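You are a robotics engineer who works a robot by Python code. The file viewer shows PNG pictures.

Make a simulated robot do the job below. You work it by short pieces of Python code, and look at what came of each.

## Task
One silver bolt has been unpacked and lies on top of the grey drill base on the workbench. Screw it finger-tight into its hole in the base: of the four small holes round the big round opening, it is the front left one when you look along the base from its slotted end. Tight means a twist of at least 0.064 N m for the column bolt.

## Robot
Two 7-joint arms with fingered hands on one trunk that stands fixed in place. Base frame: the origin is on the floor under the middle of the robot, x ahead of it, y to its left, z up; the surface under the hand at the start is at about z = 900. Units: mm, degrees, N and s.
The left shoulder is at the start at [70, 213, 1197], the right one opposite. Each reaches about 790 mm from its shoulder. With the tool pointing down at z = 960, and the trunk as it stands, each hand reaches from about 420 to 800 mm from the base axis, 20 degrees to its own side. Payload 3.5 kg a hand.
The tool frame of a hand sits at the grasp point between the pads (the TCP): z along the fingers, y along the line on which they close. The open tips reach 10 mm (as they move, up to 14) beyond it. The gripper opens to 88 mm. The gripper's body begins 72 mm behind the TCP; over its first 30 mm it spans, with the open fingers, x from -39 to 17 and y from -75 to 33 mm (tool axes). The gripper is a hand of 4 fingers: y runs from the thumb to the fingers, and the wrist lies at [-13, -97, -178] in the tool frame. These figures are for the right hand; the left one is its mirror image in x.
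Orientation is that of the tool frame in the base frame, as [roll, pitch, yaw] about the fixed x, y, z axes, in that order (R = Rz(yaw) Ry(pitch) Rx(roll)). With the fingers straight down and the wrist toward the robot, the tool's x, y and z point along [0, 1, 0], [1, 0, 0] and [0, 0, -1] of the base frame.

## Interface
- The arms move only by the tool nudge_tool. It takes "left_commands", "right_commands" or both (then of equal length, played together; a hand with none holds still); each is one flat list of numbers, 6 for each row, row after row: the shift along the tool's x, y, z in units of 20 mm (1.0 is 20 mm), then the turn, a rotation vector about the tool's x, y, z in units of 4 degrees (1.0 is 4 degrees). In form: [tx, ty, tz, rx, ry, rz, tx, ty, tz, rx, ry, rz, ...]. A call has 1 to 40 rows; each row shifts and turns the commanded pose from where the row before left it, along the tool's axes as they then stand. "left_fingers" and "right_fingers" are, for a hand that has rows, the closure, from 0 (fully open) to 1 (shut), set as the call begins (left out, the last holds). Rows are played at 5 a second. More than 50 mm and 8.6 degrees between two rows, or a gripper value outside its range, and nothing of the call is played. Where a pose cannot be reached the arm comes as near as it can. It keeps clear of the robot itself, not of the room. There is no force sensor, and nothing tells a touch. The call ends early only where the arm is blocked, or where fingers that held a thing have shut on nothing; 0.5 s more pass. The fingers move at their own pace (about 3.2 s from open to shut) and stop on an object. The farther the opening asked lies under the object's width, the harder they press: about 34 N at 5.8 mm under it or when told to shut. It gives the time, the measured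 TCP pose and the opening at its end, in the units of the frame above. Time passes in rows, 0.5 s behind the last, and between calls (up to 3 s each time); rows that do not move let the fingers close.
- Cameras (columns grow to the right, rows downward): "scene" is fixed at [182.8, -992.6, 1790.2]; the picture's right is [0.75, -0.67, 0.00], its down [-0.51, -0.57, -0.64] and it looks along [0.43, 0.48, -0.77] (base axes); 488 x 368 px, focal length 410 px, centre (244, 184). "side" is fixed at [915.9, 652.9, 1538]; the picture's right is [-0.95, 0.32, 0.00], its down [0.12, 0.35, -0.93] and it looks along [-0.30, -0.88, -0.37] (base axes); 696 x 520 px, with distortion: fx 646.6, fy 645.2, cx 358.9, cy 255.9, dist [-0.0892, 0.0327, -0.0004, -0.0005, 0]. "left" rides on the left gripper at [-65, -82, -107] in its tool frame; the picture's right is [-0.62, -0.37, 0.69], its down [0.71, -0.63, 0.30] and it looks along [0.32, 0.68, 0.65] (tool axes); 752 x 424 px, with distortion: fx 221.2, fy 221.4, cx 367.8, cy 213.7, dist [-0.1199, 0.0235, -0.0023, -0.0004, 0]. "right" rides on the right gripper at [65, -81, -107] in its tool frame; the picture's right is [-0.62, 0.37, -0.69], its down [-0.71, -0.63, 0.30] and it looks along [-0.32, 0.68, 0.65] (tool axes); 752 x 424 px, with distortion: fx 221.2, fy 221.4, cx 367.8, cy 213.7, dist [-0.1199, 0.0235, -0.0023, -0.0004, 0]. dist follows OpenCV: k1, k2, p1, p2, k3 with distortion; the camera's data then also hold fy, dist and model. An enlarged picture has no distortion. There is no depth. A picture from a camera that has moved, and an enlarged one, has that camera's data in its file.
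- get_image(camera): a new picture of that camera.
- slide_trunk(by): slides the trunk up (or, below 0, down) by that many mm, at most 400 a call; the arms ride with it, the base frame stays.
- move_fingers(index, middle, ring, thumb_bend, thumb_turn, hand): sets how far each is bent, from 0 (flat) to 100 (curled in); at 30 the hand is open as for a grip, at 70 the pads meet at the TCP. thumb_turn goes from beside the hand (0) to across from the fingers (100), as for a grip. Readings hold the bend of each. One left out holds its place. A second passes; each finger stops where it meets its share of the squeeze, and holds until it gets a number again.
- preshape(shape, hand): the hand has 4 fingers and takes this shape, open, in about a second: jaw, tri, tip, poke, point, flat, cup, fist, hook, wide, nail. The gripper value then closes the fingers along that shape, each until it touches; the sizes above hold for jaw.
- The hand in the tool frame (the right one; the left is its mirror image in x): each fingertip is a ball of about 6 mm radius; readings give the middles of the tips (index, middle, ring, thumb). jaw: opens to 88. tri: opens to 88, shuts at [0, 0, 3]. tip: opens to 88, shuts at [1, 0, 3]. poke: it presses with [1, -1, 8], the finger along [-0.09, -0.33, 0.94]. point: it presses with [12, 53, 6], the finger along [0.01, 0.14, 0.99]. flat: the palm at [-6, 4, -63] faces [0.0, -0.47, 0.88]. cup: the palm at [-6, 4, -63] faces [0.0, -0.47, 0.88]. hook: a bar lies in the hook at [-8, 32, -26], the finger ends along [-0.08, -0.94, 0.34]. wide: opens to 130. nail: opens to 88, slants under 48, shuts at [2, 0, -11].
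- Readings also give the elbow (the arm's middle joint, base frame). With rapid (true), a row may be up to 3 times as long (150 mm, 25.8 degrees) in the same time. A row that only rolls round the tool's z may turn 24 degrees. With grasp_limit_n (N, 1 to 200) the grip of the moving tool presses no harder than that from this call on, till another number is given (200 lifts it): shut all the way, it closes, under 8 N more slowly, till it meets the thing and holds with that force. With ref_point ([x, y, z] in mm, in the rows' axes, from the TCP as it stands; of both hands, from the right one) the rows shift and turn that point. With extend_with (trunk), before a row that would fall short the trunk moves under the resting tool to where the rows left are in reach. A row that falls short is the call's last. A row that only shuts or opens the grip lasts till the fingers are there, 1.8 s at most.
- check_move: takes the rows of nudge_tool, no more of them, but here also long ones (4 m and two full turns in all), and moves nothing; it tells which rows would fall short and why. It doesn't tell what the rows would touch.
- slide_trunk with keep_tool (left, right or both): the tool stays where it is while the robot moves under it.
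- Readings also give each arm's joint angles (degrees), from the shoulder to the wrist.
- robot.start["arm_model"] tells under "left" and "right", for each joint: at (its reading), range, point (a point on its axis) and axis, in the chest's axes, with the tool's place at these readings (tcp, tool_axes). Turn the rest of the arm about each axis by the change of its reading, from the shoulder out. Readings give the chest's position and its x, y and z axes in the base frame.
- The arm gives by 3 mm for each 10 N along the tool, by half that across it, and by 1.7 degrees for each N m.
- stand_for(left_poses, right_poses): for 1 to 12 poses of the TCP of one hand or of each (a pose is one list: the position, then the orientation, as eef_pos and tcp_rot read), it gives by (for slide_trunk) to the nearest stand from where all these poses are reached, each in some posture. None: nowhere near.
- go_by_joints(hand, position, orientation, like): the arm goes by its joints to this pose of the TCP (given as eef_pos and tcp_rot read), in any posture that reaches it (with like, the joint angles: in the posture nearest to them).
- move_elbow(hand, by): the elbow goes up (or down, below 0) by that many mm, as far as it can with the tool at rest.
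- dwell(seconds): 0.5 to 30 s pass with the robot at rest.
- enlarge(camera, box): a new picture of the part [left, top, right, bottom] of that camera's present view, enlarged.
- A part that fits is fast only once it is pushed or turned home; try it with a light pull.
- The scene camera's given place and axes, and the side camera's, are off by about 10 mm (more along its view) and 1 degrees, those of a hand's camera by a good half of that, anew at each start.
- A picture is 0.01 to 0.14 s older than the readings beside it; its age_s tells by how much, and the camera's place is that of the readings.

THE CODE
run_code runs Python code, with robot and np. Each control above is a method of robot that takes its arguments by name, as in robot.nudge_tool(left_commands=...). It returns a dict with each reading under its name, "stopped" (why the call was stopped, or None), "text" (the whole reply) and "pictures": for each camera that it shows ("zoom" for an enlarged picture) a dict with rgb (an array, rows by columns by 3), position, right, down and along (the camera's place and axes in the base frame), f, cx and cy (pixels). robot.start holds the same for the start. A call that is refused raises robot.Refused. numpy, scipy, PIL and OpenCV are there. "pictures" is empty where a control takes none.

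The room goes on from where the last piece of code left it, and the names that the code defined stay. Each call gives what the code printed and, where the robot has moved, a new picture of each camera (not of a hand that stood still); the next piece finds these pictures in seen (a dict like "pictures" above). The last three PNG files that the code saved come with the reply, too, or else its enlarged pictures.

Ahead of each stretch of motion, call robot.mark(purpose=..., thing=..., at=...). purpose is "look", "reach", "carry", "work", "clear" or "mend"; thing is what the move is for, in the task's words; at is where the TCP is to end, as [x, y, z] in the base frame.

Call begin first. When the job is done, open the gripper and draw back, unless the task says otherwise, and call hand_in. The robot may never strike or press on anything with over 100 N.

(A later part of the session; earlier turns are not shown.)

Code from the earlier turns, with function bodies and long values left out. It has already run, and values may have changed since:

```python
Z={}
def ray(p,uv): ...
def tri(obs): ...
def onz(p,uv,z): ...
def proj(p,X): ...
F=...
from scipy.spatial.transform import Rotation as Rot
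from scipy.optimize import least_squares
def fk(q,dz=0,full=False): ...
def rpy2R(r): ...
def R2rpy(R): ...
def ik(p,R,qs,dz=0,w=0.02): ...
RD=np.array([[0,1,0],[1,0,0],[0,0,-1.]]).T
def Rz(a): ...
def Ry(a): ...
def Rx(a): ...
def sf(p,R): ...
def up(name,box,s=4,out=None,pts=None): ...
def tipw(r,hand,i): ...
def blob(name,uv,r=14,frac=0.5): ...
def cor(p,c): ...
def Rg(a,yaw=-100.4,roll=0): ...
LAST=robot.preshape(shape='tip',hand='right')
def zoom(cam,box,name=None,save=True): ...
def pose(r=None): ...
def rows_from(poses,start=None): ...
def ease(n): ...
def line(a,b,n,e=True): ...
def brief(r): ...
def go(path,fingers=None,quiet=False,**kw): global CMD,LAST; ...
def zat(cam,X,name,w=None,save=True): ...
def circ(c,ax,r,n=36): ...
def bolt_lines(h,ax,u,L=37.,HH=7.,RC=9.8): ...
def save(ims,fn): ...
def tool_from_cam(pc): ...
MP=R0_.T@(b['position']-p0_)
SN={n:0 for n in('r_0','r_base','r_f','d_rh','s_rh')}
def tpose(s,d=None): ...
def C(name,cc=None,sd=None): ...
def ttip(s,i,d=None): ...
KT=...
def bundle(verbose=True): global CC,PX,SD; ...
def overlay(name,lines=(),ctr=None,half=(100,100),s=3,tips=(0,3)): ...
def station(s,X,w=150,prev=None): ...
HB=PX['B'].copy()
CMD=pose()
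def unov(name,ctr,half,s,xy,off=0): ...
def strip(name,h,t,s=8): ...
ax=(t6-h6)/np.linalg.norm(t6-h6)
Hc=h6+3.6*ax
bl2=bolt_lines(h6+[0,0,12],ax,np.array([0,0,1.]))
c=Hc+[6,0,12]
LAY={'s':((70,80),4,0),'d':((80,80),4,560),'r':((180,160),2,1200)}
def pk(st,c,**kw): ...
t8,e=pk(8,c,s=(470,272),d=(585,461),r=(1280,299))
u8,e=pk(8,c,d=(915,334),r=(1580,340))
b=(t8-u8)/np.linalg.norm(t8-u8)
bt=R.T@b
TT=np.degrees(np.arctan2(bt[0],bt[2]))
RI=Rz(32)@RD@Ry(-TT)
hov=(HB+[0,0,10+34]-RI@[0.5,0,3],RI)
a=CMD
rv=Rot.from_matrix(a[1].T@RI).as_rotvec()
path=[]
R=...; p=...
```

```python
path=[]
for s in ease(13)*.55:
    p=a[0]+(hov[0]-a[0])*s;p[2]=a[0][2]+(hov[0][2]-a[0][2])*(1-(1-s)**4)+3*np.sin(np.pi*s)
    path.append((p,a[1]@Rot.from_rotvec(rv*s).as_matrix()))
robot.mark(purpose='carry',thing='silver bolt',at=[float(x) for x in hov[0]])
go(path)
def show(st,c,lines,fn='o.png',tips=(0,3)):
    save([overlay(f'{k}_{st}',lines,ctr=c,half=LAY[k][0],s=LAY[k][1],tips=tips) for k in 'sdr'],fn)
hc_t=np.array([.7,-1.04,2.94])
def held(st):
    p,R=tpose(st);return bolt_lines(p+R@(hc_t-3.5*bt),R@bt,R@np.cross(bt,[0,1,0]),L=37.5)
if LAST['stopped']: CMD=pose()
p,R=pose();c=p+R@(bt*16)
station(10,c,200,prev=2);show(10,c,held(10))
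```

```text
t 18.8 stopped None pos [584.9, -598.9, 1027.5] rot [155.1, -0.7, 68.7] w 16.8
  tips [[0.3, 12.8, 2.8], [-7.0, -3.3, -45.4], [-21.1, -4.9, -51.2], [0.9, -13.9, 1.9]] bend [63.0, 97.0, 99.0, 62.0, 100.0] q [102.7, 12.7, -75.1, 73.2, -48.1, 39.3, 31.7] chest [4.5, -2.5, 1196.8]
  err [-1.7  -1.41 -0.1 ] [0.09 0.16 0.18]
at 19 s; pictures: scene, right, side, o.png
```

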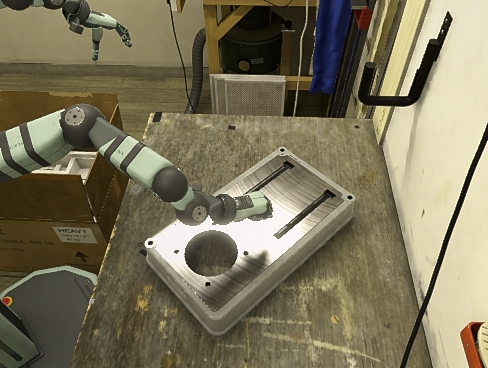

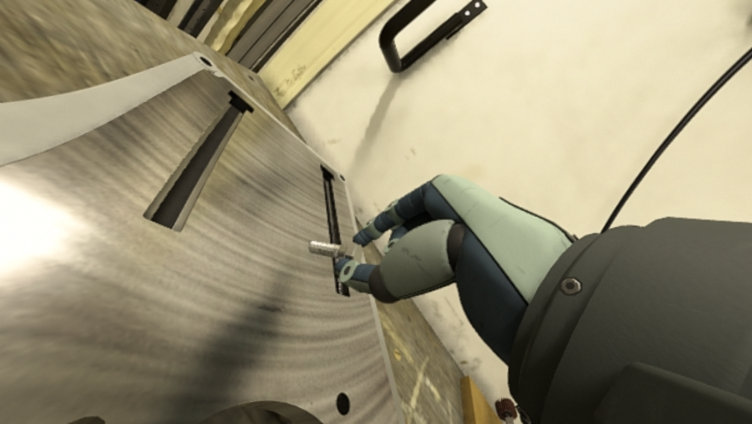

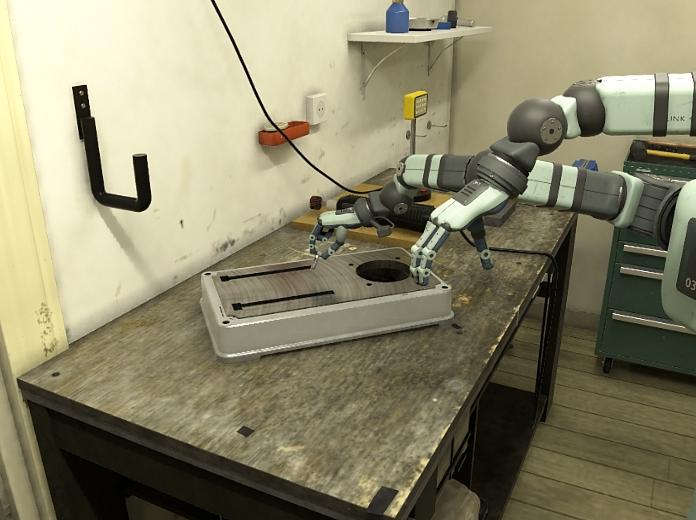

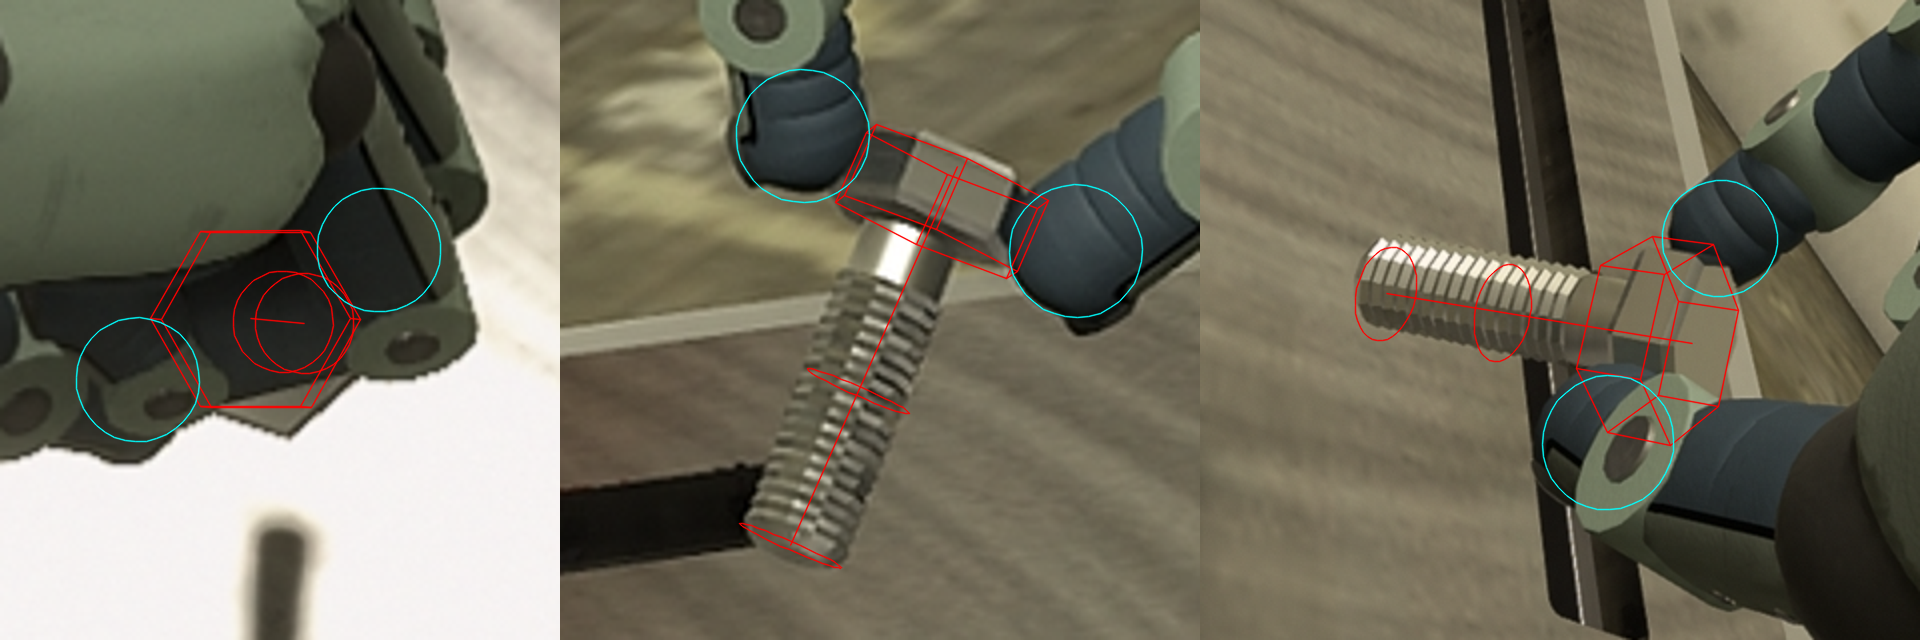

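```python
zoom('right',[280,353,406,424],'r_10b');zoom('right',[140,40,330,147],'r_10k');SN['r_10b']=SN['r_10k']=10
print(proj(C('r_10b'),PX['B']),[proj(C('r_10k'),PX[k]) for k in('K2','n1','n3')])
save([overlay(f'{k}_10',[],ctr=c+[0,0,8],half=h,s=s,tips=()) for k,h,s in(('d',(70,70),6),('r',(105,105),4))],'o.png')
```

```text
[385.27 297.08] [array([278.7 ,  98.59]), array([476.44, 287.36]), array([384.93, 211.47])]
at 19 s; pictures: r_10b.png, r_10k.png, o.png
```

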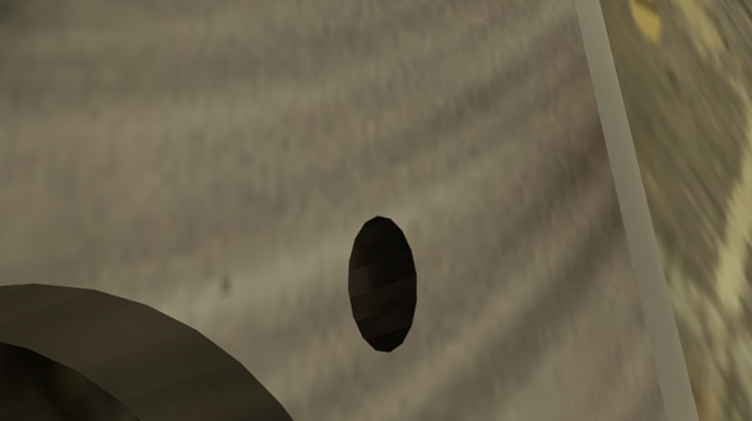

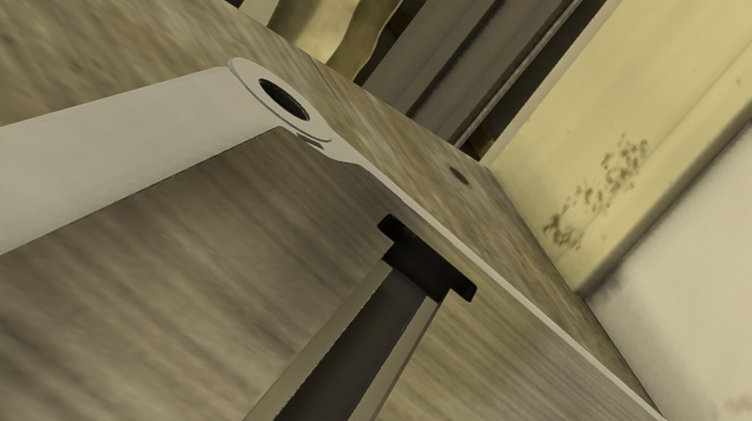

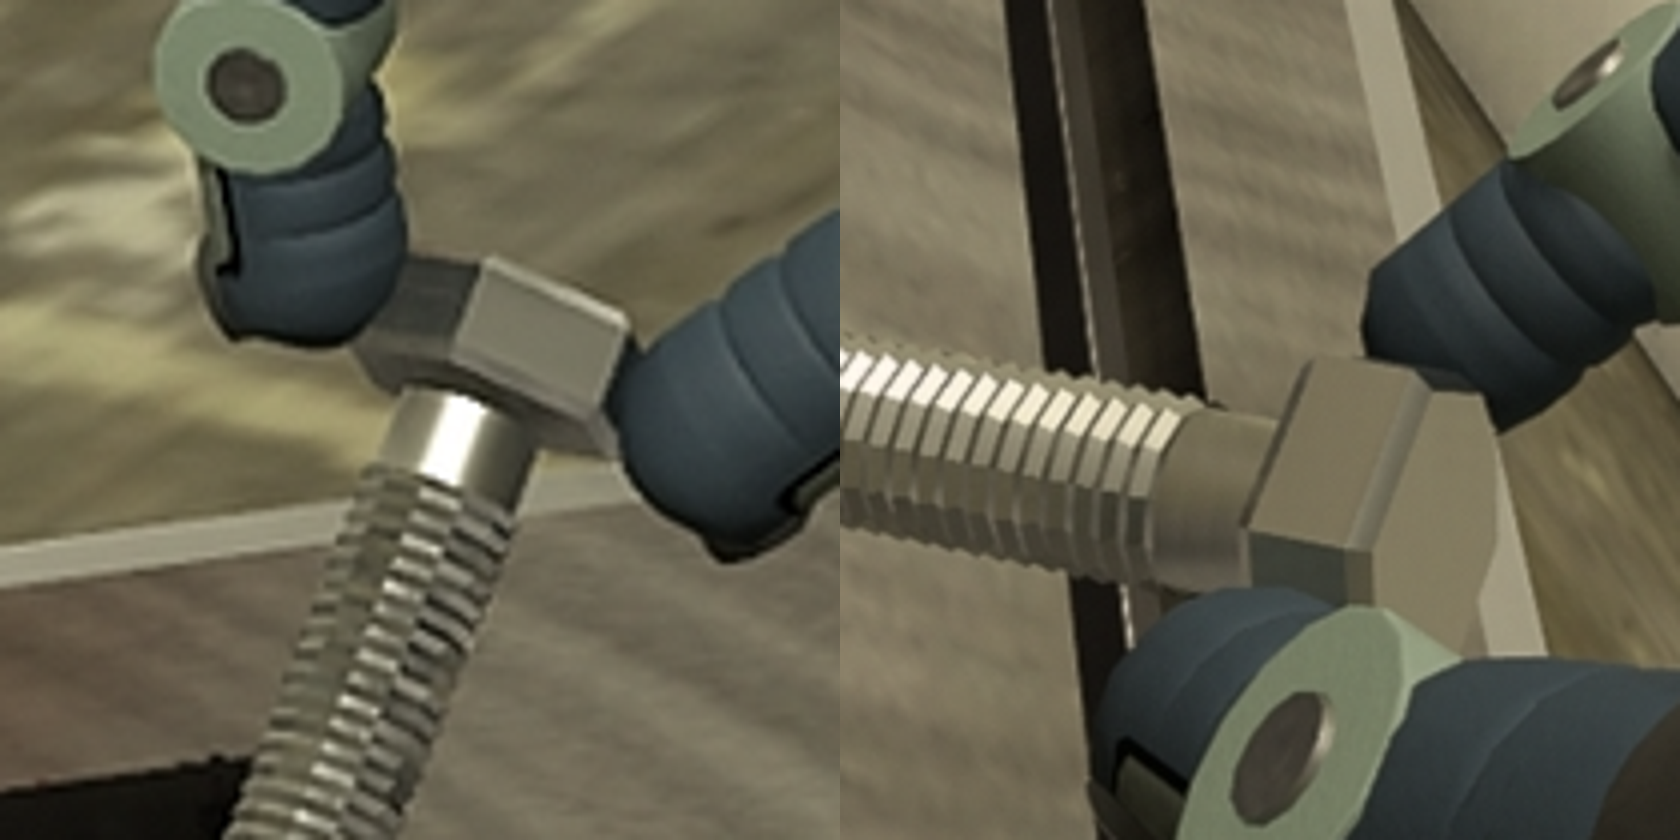

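```python
F['B'].append(('r_10b',(382.5,282)));F['K2'].append(('r_10k',(285,99)));F['n1'].append(('r_10k',(478,288)));F['n3'].append(('r_10k',(388,212)))
F['B'].append(('d_holeB',blob('d_holeB',(305,236),24)));F['B'].append(('s_holeB',blob('s_holeB',(246,188),24)))
KT+=[('d_10',unov('d_10',c+[0,0,8],(70,70),6,(308,248)),0),('d_10',unov('d_10',c+[0,0,8],(70,70),6,(717,432)),3),
('r_10',unov('r_10',c+[0,0,8],(105,105),4,(1472,322),840),0),('r_10',unov('r_10',c+[0,0,8],(105,105),4,(1226,722),840),3)]
bundle(False);HB=PX['B'].copy();print(HB)
def fitbolt(obs,h,ax,u,L=37.5):
    # obs: (name,uv,point in bolt frame: x to a corner, z head->tip)
    u=u-ax*(u@ax);u/=np.linalg.norm(u);B=np.array([u,np.cross(ax,u),ax]).T
    def f(x):
        R=Rot.from_rotvec(x[3:]).as_matrix()@B;r=[]
        for n,uv,P in obs:
            p=C(n);X=h+x[:3]+R@P;r+=list((proj(p,X)-uv)*np.linalg.norm(X-p['position'])/p['f'])
        return np.r_[r,x*1e-3]
    s=least_squares(f,np.zeros(6));print('res',s.fun[:-6])
    return h+s.x[:3],Rot.from_rotvec(s.x[3:]).as_matrix()@B
def corner(k,z=3.5,r=9.8): return np.array([r*np.cos(k*np.pi/3),r*np.sin(k*np.pi/3),z])
c8=c+[0,0,8]
obs=[('r_10',unov('r_10',c8,(105,105),4,(1363,363),840),corner(0)),('r_10',unov('r_10',c8,(105,105),4,(1298,538),840),corner(-1)),
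('d_10',unov('d_10',c8,(70,70),6,(464,311)),corner(0)),('d_10',unov('d_10',c8,(70,70),6,(603,375)),corner(-1))]
```

```text
{'s': array([  1.61,  -1.83, -11.42,   0.87,  -0.67,   0.12]), 'd': array([-2.78, -0.21,  8.67, -0.33, -0.01, -0.01]), 'r': array([ 4.77, -1.15, -5.27, -0.77, -0.13,  0.19]), 'l': array([ 0.53,  0.67, -4.42,  0.04,  0.13,  0.05])} {0: array([-0.68, -0.02,  0.71,  0.  , -0.29,  0.07]), 2: array([ 0.46,  0.69, -0.08,  0.04, -0.04, -0.2 ]), 10: array([ 0.06,  0.82,  0.23, -0.05, -0.04,  0.06])}
[ 505.66 -623.72  978.9 ]
at 19 s; pictures: none, as the robot has not moved
```

```python
obs+=[('r_10',unov('r_10',c,*LAY['r'][:2],(1380,283),1200),np.array([0,0,37.5])),('d_10',unov('d_10',c,*LAY['d'][:2],(795,547),560),np.array([0,0,37.5]))]
p,R=tpose(10);E1=tri([(C(o[0]),o[1]) for o in(obs[0],obs[2])])[0];E2=tri([(C(o[0]),o[1]) for o in(obs[1],obs[3])])[0]
sg=np.sign(np.cross(E1-p,E2-p)@(R@bt));print(sg,R.T@(E1-p),R.T@(E2-p))
obs[1]=obs[1][:2]+(corner(sg),);obs[3]=obs[3][:2]+(corner(sg),)
h,B=fitbolt(obs,p+R@(hc_t-3.5*bt),R@bt,E1-p-R@hc_t)
hT=R.T@(h-p);BT=R.T@B;print(hT+3.5*BT[:,2],BT)
bt=BT[:,2];TT=np.degrees(np.arctan2(bt[0],bt[2]));print(TT)
def held(st):
    p,R=tpose(st);return bolt_lines(p+R@hT,R@BT[:,2],R@BT[:,0],L=37.5)
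show(10,c,held(10))
def align(R,b):
    v=R@b;w=np.cross(v,[0,0,-1.]);return Rot.from_rotvec(w/max(np.linalg.norm(w),1e-9)*np.arccos(np.clip(-v[2],-1,1))).as_matrix()@R
RI=align(Rz(35)@RD@Ry(-TT),bt)
off=tpose(10)[0]-CMD[0];print(off)
hov=(HB+[0,0,6]-RI@(hT+37.5*bt)-off,RI)
path=line(CMD,hov,11)
print(robot.check_move(right_commands=rows_from(path,CMD))['text'])
```

```text
-1.0 [ 7.53  4.33 -0.85] [ 5.45 -4.93  0.07]
res [-0.23  0.05 -0.21  0.19 -0.33 -0.01  0.05 -0.15 -0.07  0.01  0.07 -0.39]
[-0.3   1.48  4.57] [[ 0.79 -0.22  0.57]
 [ 0.31  0.95 -0.07]
 [-0.52  0.23  0.82]]
34.68194826666178
[-1.64 -0.59  0.12]
every row is in reach
right fingertips at the last pose, as now bent (base frame): [[515.0, -617.0, 1020.0], [487.0, -610.0, 1062.0], [490.0, -618.0, 1075.0], [493.0, -631.0, 1018.0]]
at 19 s; pictures: scene, side, o.png
```

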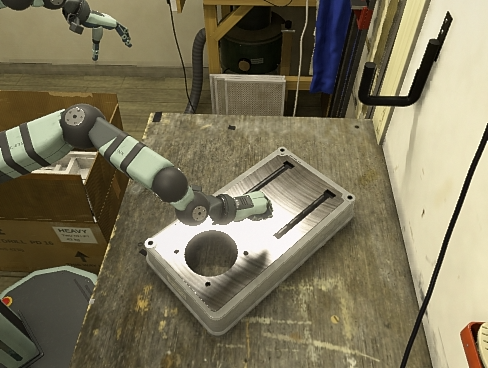

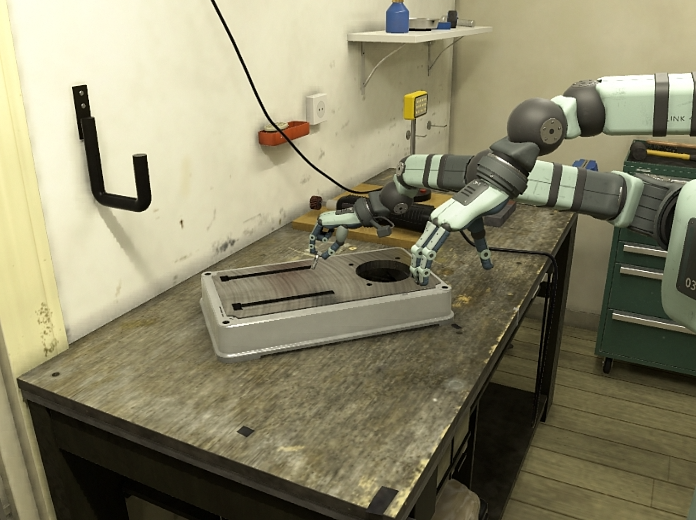

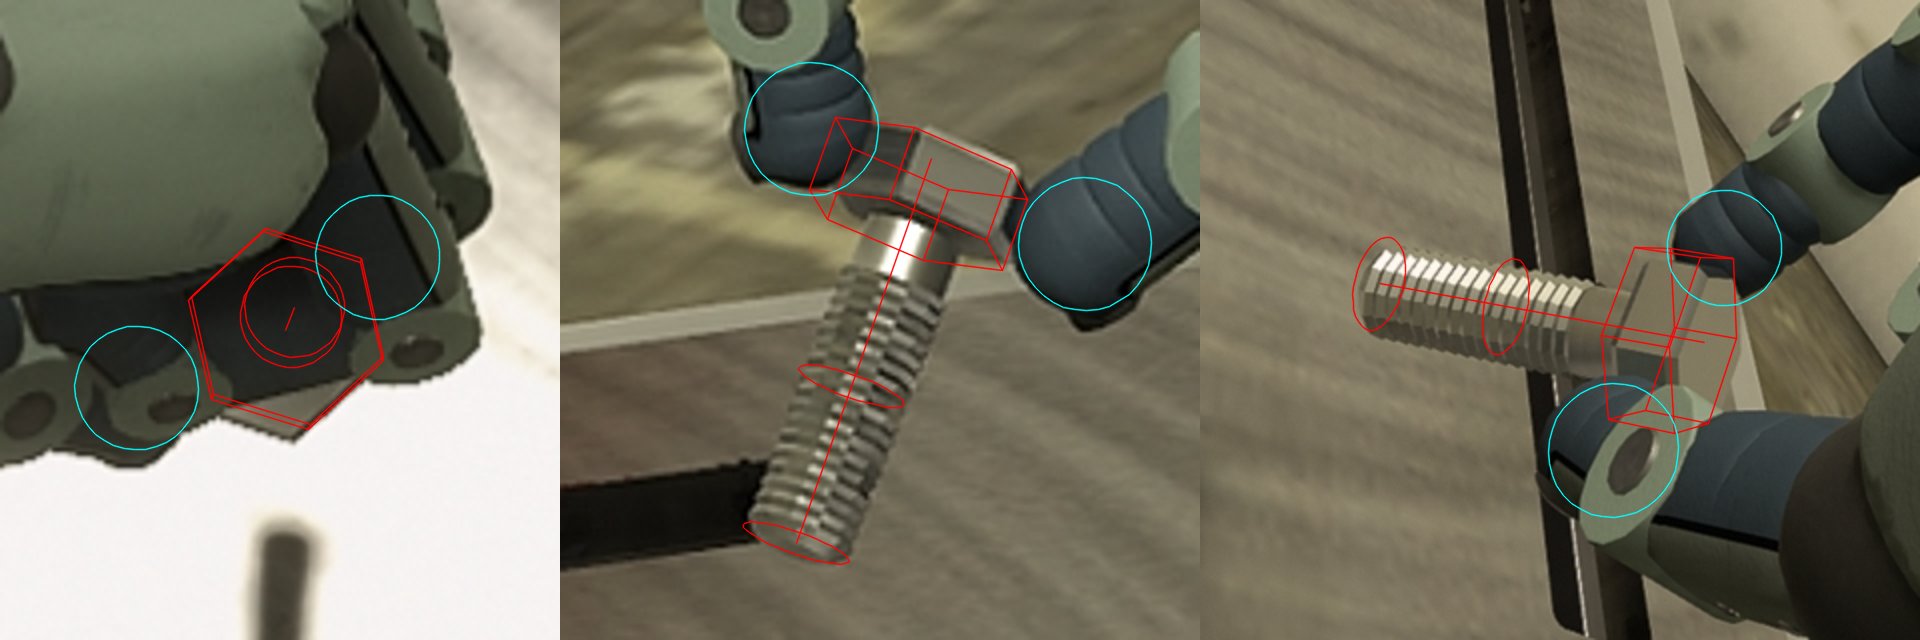

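```python
def ob(st,c,k,xy,P): return (f'{k}_{st}',unov(f'{k}_{st}',c,*LAY[k][:2],xy,LAY[k][2]),np.array(P,float))
obs+=[ob(10,c,'d',(906,254),[0,0,10]),ob(10,c,'r',(1597,329),[0,0,10]),ob(10,c,'s',(293,441),corner(3))]
h,B=fitbolt(obs,h,B[:,2],B[:,0]);p,R=tpose(10)
hT=R.T@(h-p);BT=R.T@B;print(hT+3.5*BT[:,2],BT)
bt=BT[:,2];TT=np.degrees(np.arctan2(bt[0],bt[2]));print(TT)
RI=align(Rz(38)@RD@Ry(-TT),bt)
hov=(HB+[0,0,6]-RI@(hT+37.5*bt)-off,RI)
path=line(CMD,hov,12)
t=robot.check_move(right_commands=rows_from(path,CMD))['text'];print(t)
if t.startswith('every'):
    robot.mark(purpose='carry',thing='silver bolt',at=[float(x) for x in hov[0]])
    go(path)
    if LAST['stopped']: CMD=pose()
    c=HB+[0,0,21];station(11,c,220,prev=10);show(11,c,held(11)+[circ(HB,np.array([0,0,1.]),6.2)])
```

```text
res [-0.04  0.41 -0.48 -0.01 -0.36 -0.02  0.22 -0.05 -0.24 -0.08  0.17 -0.34
 -0.28  0.92  1.31  0.29 -0.14 -0.64]
[-0.42  0.55  4.67] [[ 0.76 -0.31  0.58]
 [ 0.4   0.91 -0.04]
 [-0.51  0.27  0.82]]
35.29574210865405
every row is in reach
right fingertips at the last pose, as now bent (base frame): [[516.0, -616.0, 1020.0], [488.0, -609.0, 1062.0], [491.0, -617.0, 1075.0], [493.0, -631.0, 1019.0]]
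t 21.6 stopped None pos [503.9, -622.4, 1021.4] rot [176.8, 35.3, 126.2] w 16.8
  tips [[0.3, 12.8, 2.8], [-7.0, -3.3, -45.4], [-21.1, -4.9, -51.2], [0.9, -13.9, 1.9]] bend [63.0, 97.0, 99.0, 62.0, 100.0] q [105.2, 31.5, -82.0, 57.7, -84.2, 32.2, -49.0] chest [2.7, -2.2, 1196.9]
  err [-0.97 -1.22 -0.92] [ 0.   -0.08  0.05]
at 22 s; pictures: scene, right, side, o.png
```

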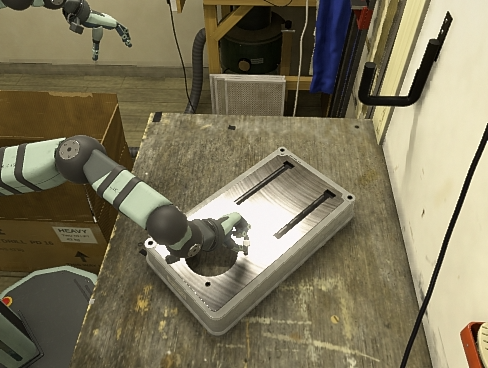

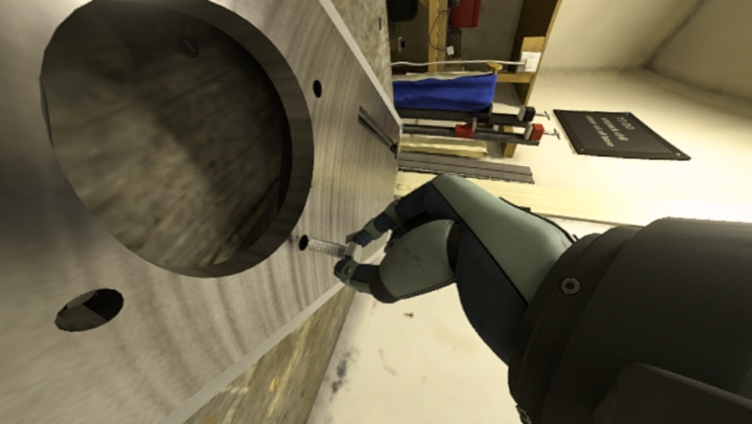

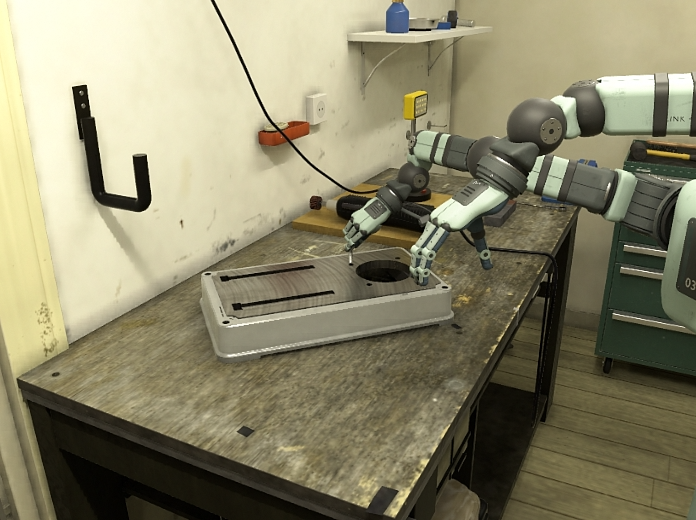

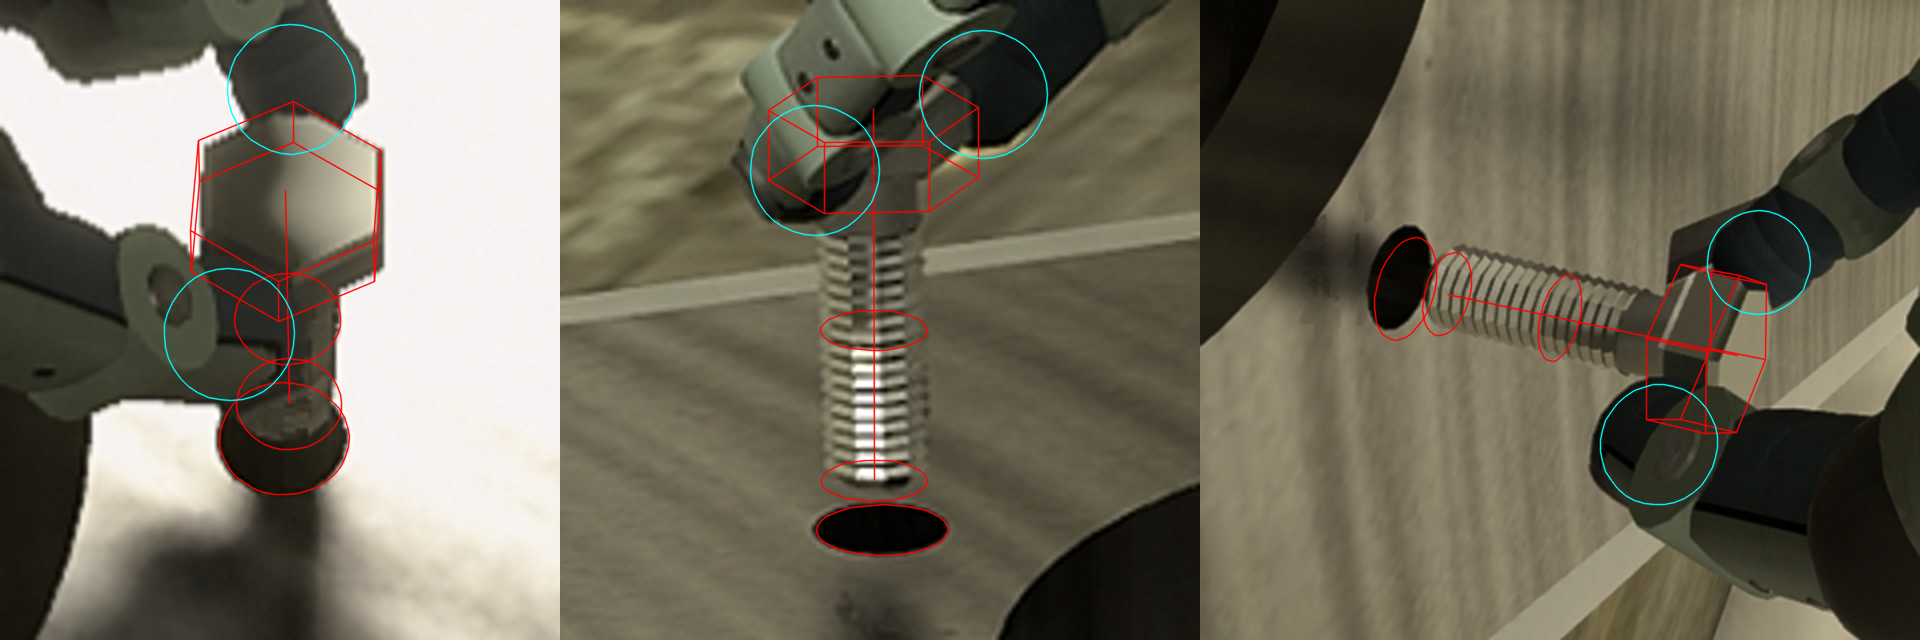

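```python
Z['r_11f']=seen['right'];SN['r_11f']=11
F['B'].append(ob(11,c,'r',(1400,277),0)[:2]);F['A'].append(('r_11f',blob('r_11f',(317,88),13)))
KT+=[ob(11,c,'r',(1757,258),0)[:2]+(0,),ob(11,c,'s',(295,88),0)[:2]+(0,),ob(11,c,'d',(985,88),0)[:2]+(3,)]
bundle(False);HB=PX['B'].copy();print(HB)
obs=[ob(11,c,'s',(293,190),[0,0,0]),ob(11,c,'s',(288,394),[0,0,37.5]),ob(11,c,'d',(874,474),[0,0,37.5]),ob(11,c,'d',(871,222),[0,0,12]),
ob(11,c,'r',(1446,291),[0,0,37.5]),ob(11,c,'r',(1645,331),[0,0,10]),ob(11,c,'r',(1685,346),corner(-1)),ob(11,c,'r',(1715,269),corner(0))]
p,R=tpose(11);h,B=fitbolt(obs,p+R@hT,R@bt,R@BT[:,0])
hT=R.T@(h-p);BT=R.T@B;bt=BT[:,2];print(hT+3.5*bt,BT);print(B[:,2],h+37.5*B[:,2]-HB,h-HB)
show(11,c,held(11)+[circ(HB,np.array([0,0,1.]),6.2)])
```

```text
{'s': array([  1.94,  -1.71, -11.77,   0.87,  -0.68,   0.12]), 'd': array([-2.56, -0.24,  8.26, -0.34, -0.02, -0.02]), 'r': array([ 4.82, -0.96, -5.04, -0.77, -0.14,  0.19]), 'l': array([ 0.56,  0.74, -4.34,  0.03,  0.14,  0.05])} {0: array([-0.69,  0.01,  0.57,  0.03, -0.29,  0.09]), 2: array([ 0.6 ,  0.64, -0.24,  0.02, -0.12, -0.21]), 10: array([ 0.1 ,  1.02,  0.05, -0.04, -0.04,  0.05]), 11: array([ 0.01, -0.21,  0.69, -0.08, -0.07, -0.08])}
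[ 505.69 -623.82  978.54]
res [-0.2  -0.04 -0.24  0.68  0.09  0.48 -0.15  0.36  0.39 -0.23  1.53  0.67
 -0.55 -0.23 -0.19  0.06]
[0.09 1.52 4.92] [[ 0.74 -0.3   0.6 ]
 [ 0.4   0.91 -0.04]
 [-0.53  0.27  0.8 ]]
[-0.01  0.02 -1.  ] [0.9  0.67 5.57] [ 1.31 -0.   43.07]
at 22 s; pictures: o.png
```

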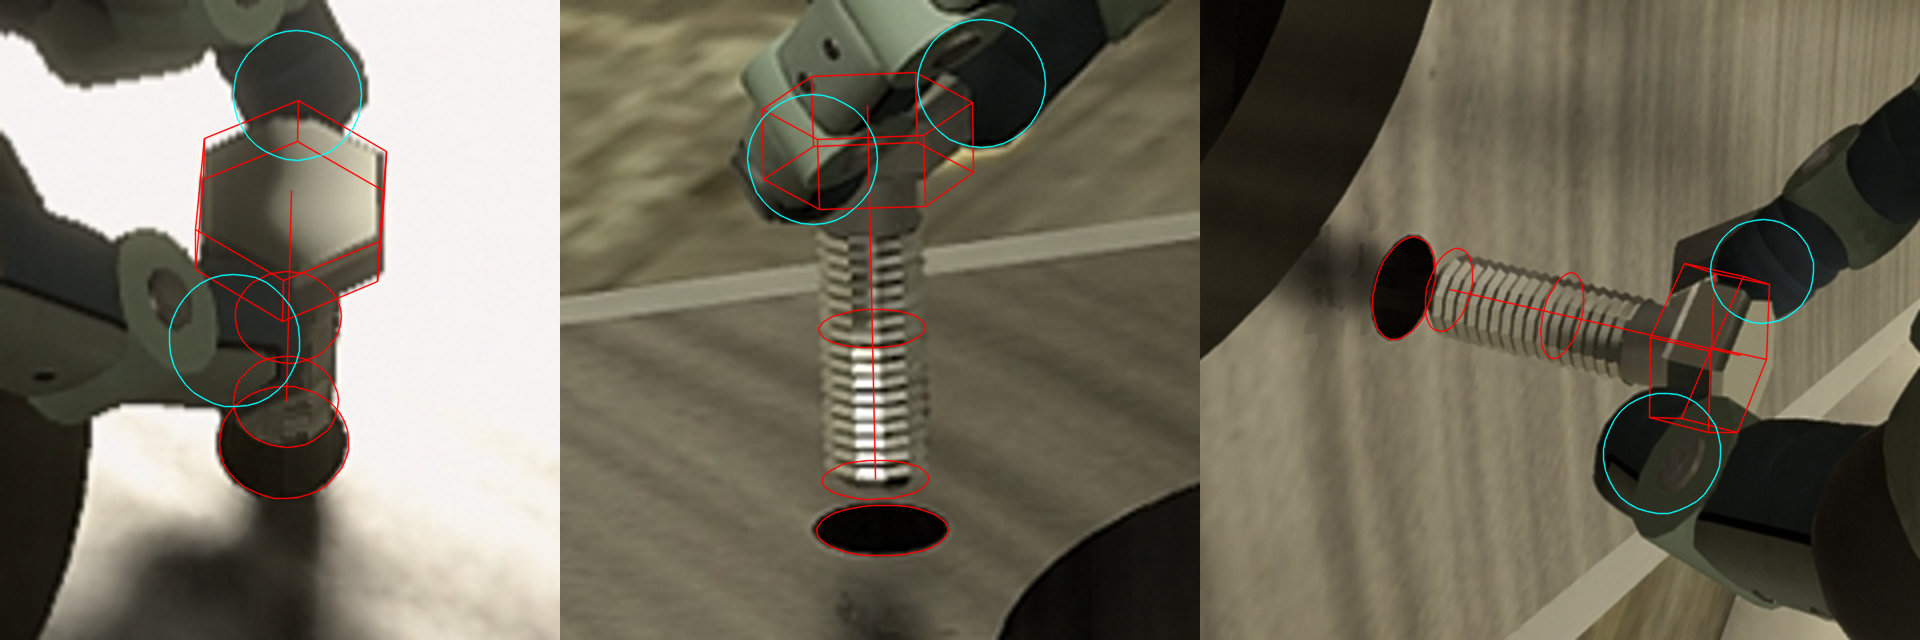

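```python
p,R=tpose(11);h=HB+[1.1,-.3,43.3];B=align(B,np.array([0,0,1.]));B=Rz(4)@B;hT=R.T@(h-p);BT=R.T@B;bt=BT[:,2]
a=CMD;path=[(a[0]+d,a[1]) for d in([-.9,.15,-2.5],[-.9,.15,-5],[-.9,.15,-7],[-.9,.15,-8.3])]
robot.mark(purpose='carry',thing='silver bolt',at=[float(x) for x in path[-1][0]])
go(path)
if LAST['stopped']: CMD=pose()
HL=[circ(HB,np.array([0,0,1.]),6.2)]
c=HB+[0,0,18];station(12,c,220,prev=11);show(12,c,held(12)+HL)
```

```text
t 22.6 stopped None pos [503.0, -624.3, 1013.9] rot [176.8, 35.2, 126.1] w 16.8
  tips [[0.3, 12.8, 2.8], [-7.0, -3.3, -45.4], [-21.1, -4.9, -51.2], [0.9, -13.9, 1.9]] bend [63.0, 97.0, 99.0, 62.0, 100.0] q [108.4, 32.9, -75.7, 59.2, -80.7, 25.9, -52.7] chest [2.7, -2.2, 1197.0]
  err [-0.97 -3.27 -0.12] [ 0.08 -0.02 -0.05]
at 23 s; pictures: scene, right, side, o.png
```

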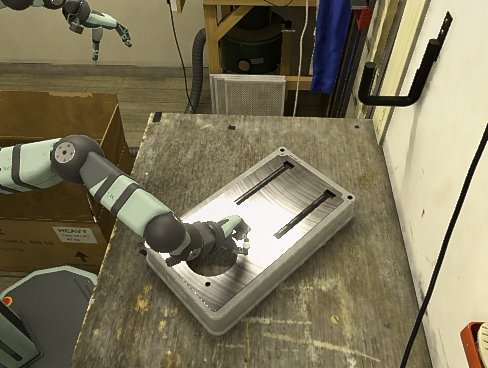

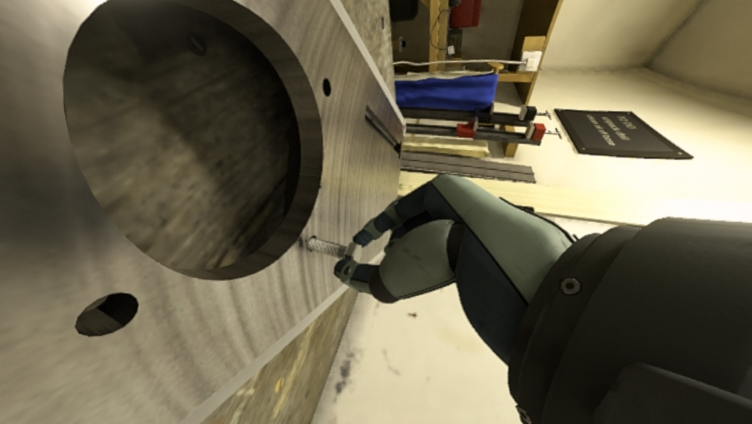

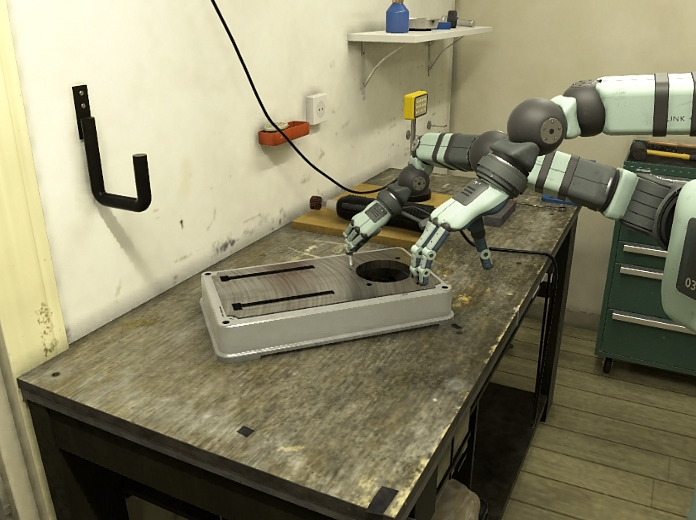

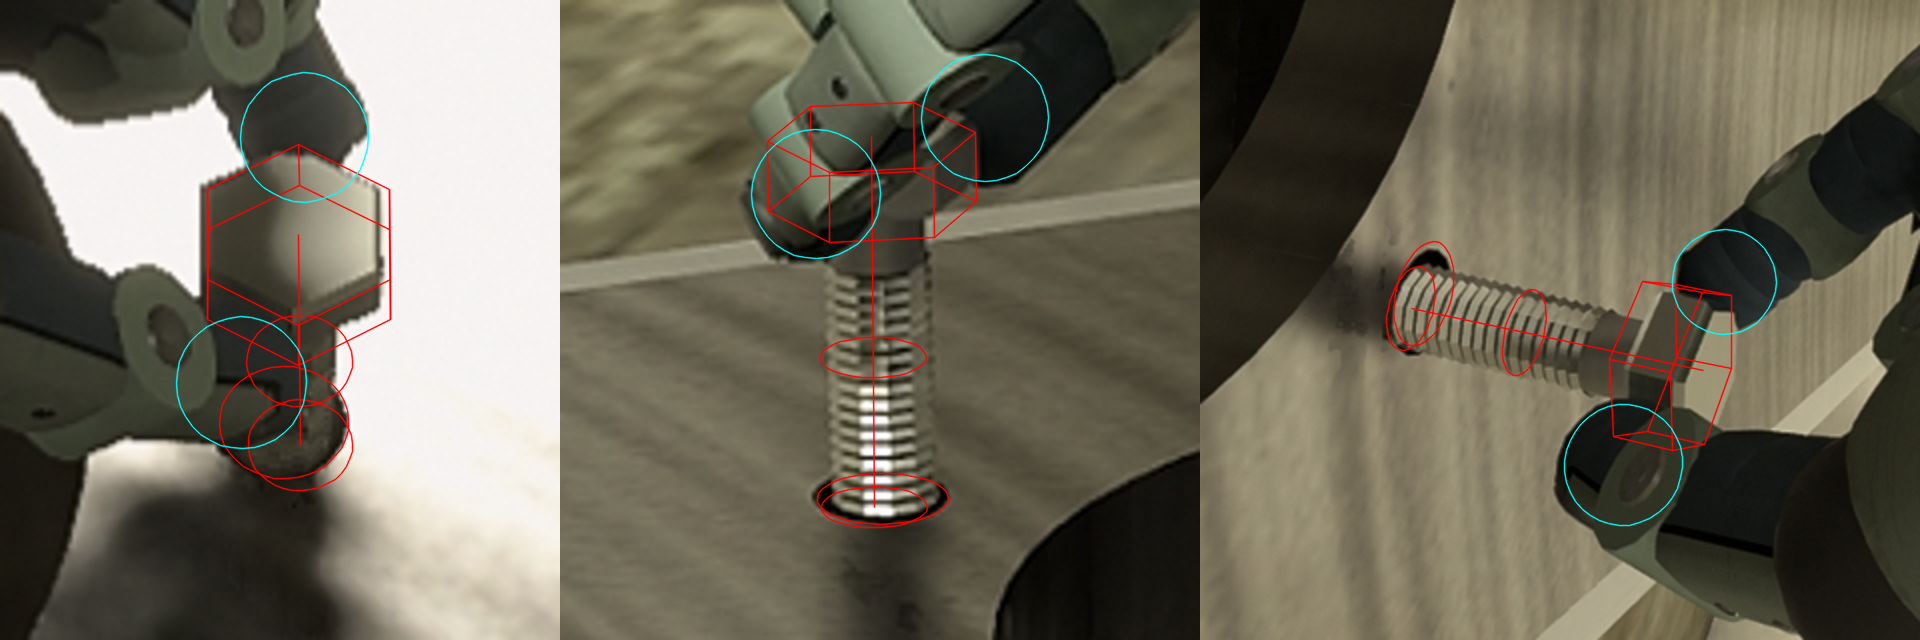

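```python
a=CMD;path=[(a[0]+d,a[1]) for d in([0,.3,-1.3],[0,.5,-2.5])]
robot.mark(purpose='work',thing='silver bolt',at=[float(x) for x in path[-1][0]])
go(path)
if LAST['stopped']: CMD=pose()
station(13,c,220,prev=11);show(13,c,held(13)+HL)
def handcrop(st,s=3):
    p,R=tpose(st);return overlay(f'r_{st}',[],ctr=p+R@[6,0,12],half=(110,90),s=s,tips=())
save([handcrop(k) for k in(11,12,13)],'o2.png')
```

```text
t 23.5 stopped None pos [503.8, -622.5, 1010.6] rot [176.8, 35.2, 126.1] w 17.0
  tips [[0.3, 12.8, 2.8], [-7.0, -3.3, -45.4], [-21.1, -4.9, -51.2], [0.9, -13.9, 1.9]] bend [63.0, 97.0, 99.0, 62.0, 100.0] q [109.7, 33.2, -73.2, 60.1, -79.1, 23.5, -54.0] chest [4.8, -2.0, 1195.0]
  err [-0.17 -1.97 -0.92] [ 0.08 -0.02 -0.05]
at 23 s; pictures: scene, right, side, o.png, o2.png
```

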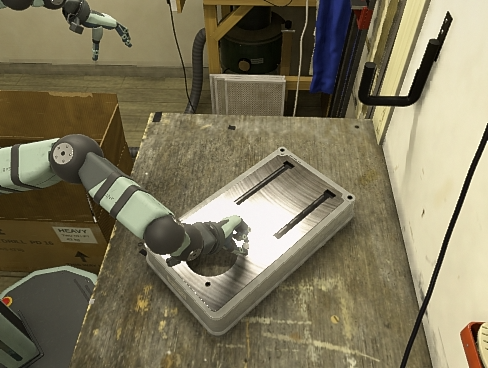

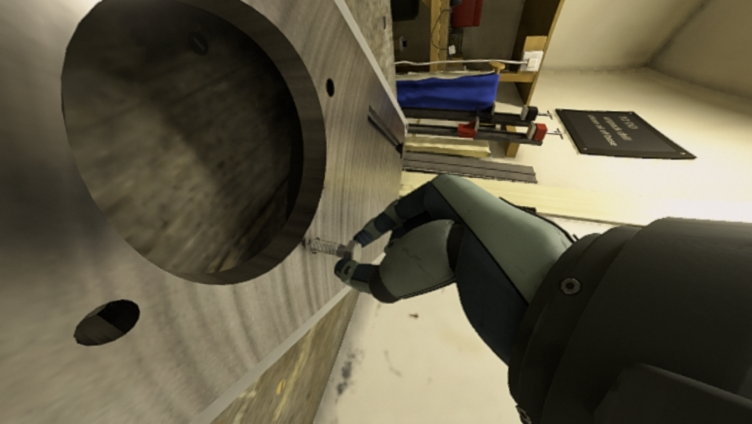

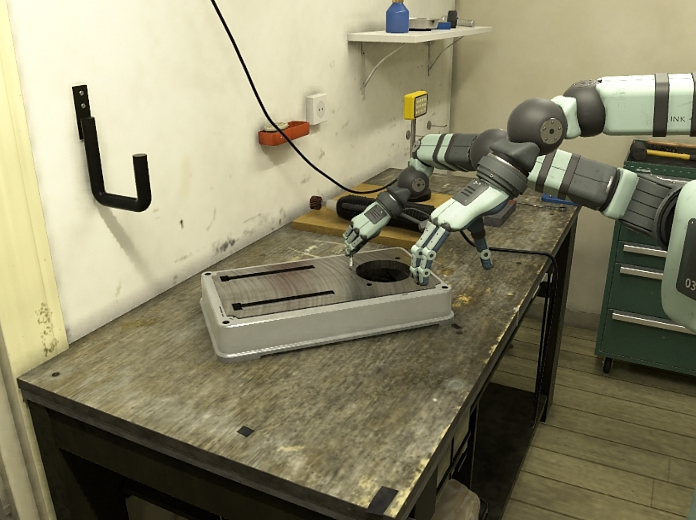

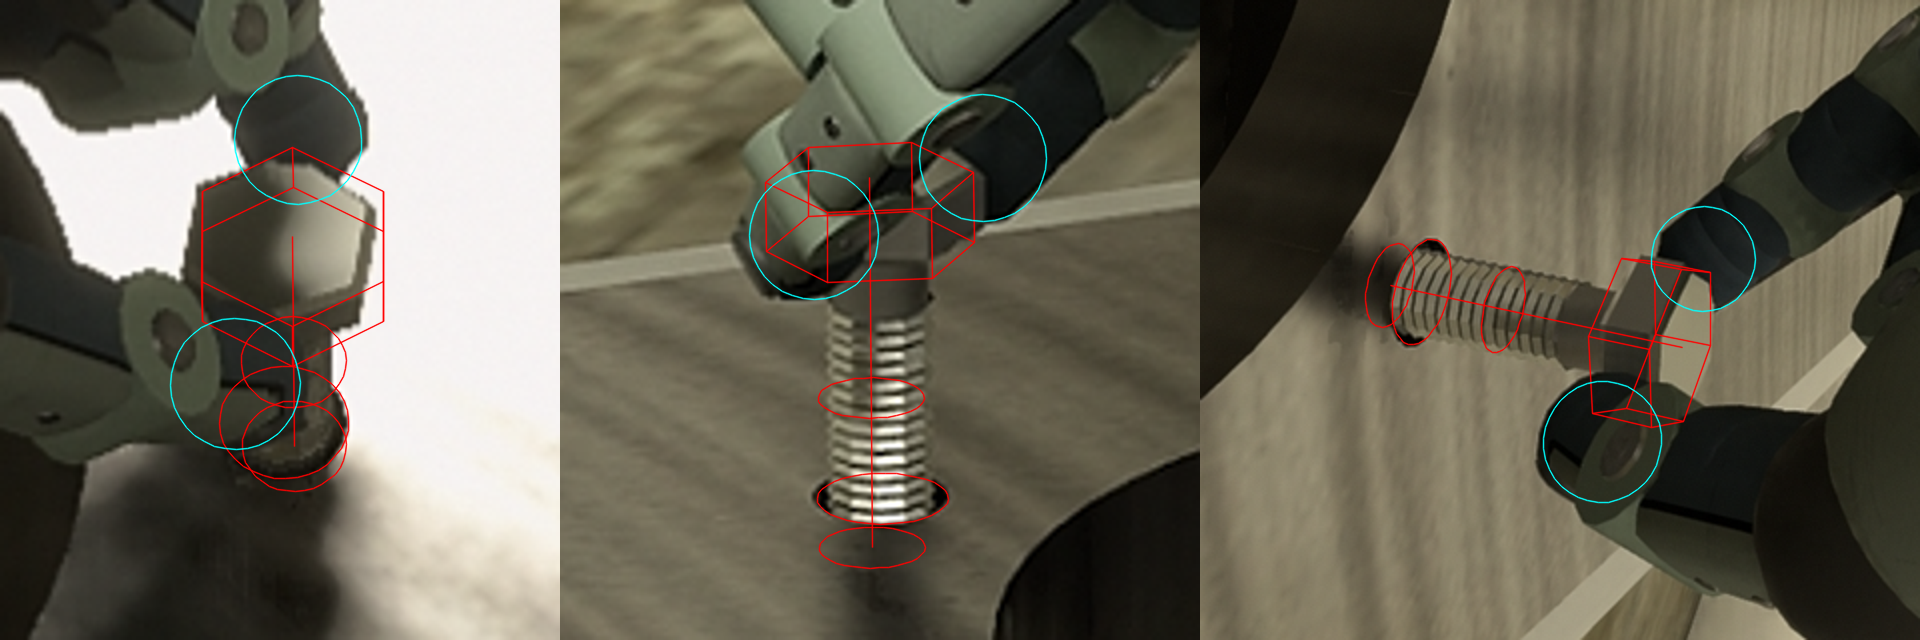

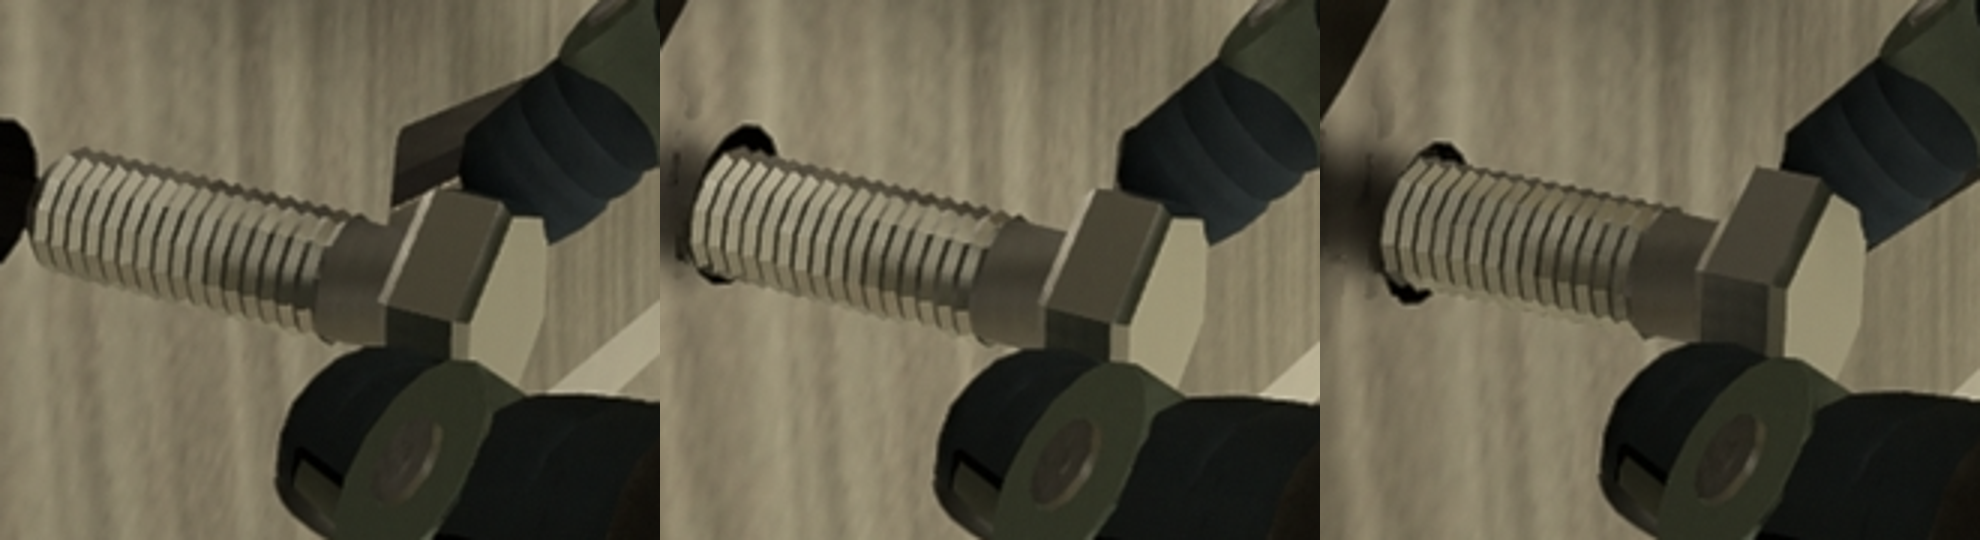

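```python
OFF=np.array([-.7,-1.8,-.3])
def turn(a,ang,n,dz=0,ctr=None):
    ctr=HB-OFF if ctr is None else ctr
    return [(ctr+Rz(ang*s)@(a[0]-ctr)+[0,0,dz*s],Rz(ang*s)@a[1]) for s in ease(n)]
path=turn(CMD,-96,14,-2.0)
t=robot.check_move(right_commands=rows_from(path,CMD))['text'];print(t)
if t.startswith('every'):
    robot.mark(purpose='work',thing='silver bolt',at=[float(x) for x in path[-1][0]])
    go(path)
    if LAST['stopped']: CMD=pose()
    station(14,c,220,prev=11);show(14,c,held(14)+HL)
    save([handcrop(k) for k in(13,14)],'o2.png')
```

```text
every row is in reach
right fingertips at the last pose, as now bent (base frame): [[513.0, -633.0, 1007.0], [522.0, -606.0, 1050.0], [514.0, -608.0, 1062.0], [500.0, -610.0, 1006.0]]
t 26.8 stopped None pos [507.9, -623.0, 1011.0] rot [176.4, 34.9, 29.9] w 13.4
  tips [[0.4, 13.0, 3.6], [-7.4, -3.0, -48.1], [-21.2, -3.5, -54.1], [0.7, -13.4, 1.8]] bend [63.0, 99.0, 100.0, 64.0, 100.0] q [106.8, 6.0, -53.1, 63.5, 1.2, -34.9, 27.9] chest [4.9, -1.9, 1197.1]
  err [-0.23 -3.24  1.48] [-0.16 -0.5  -0.02]
at 27 s; pictures: scene, right, side, o.png, o2.png
```

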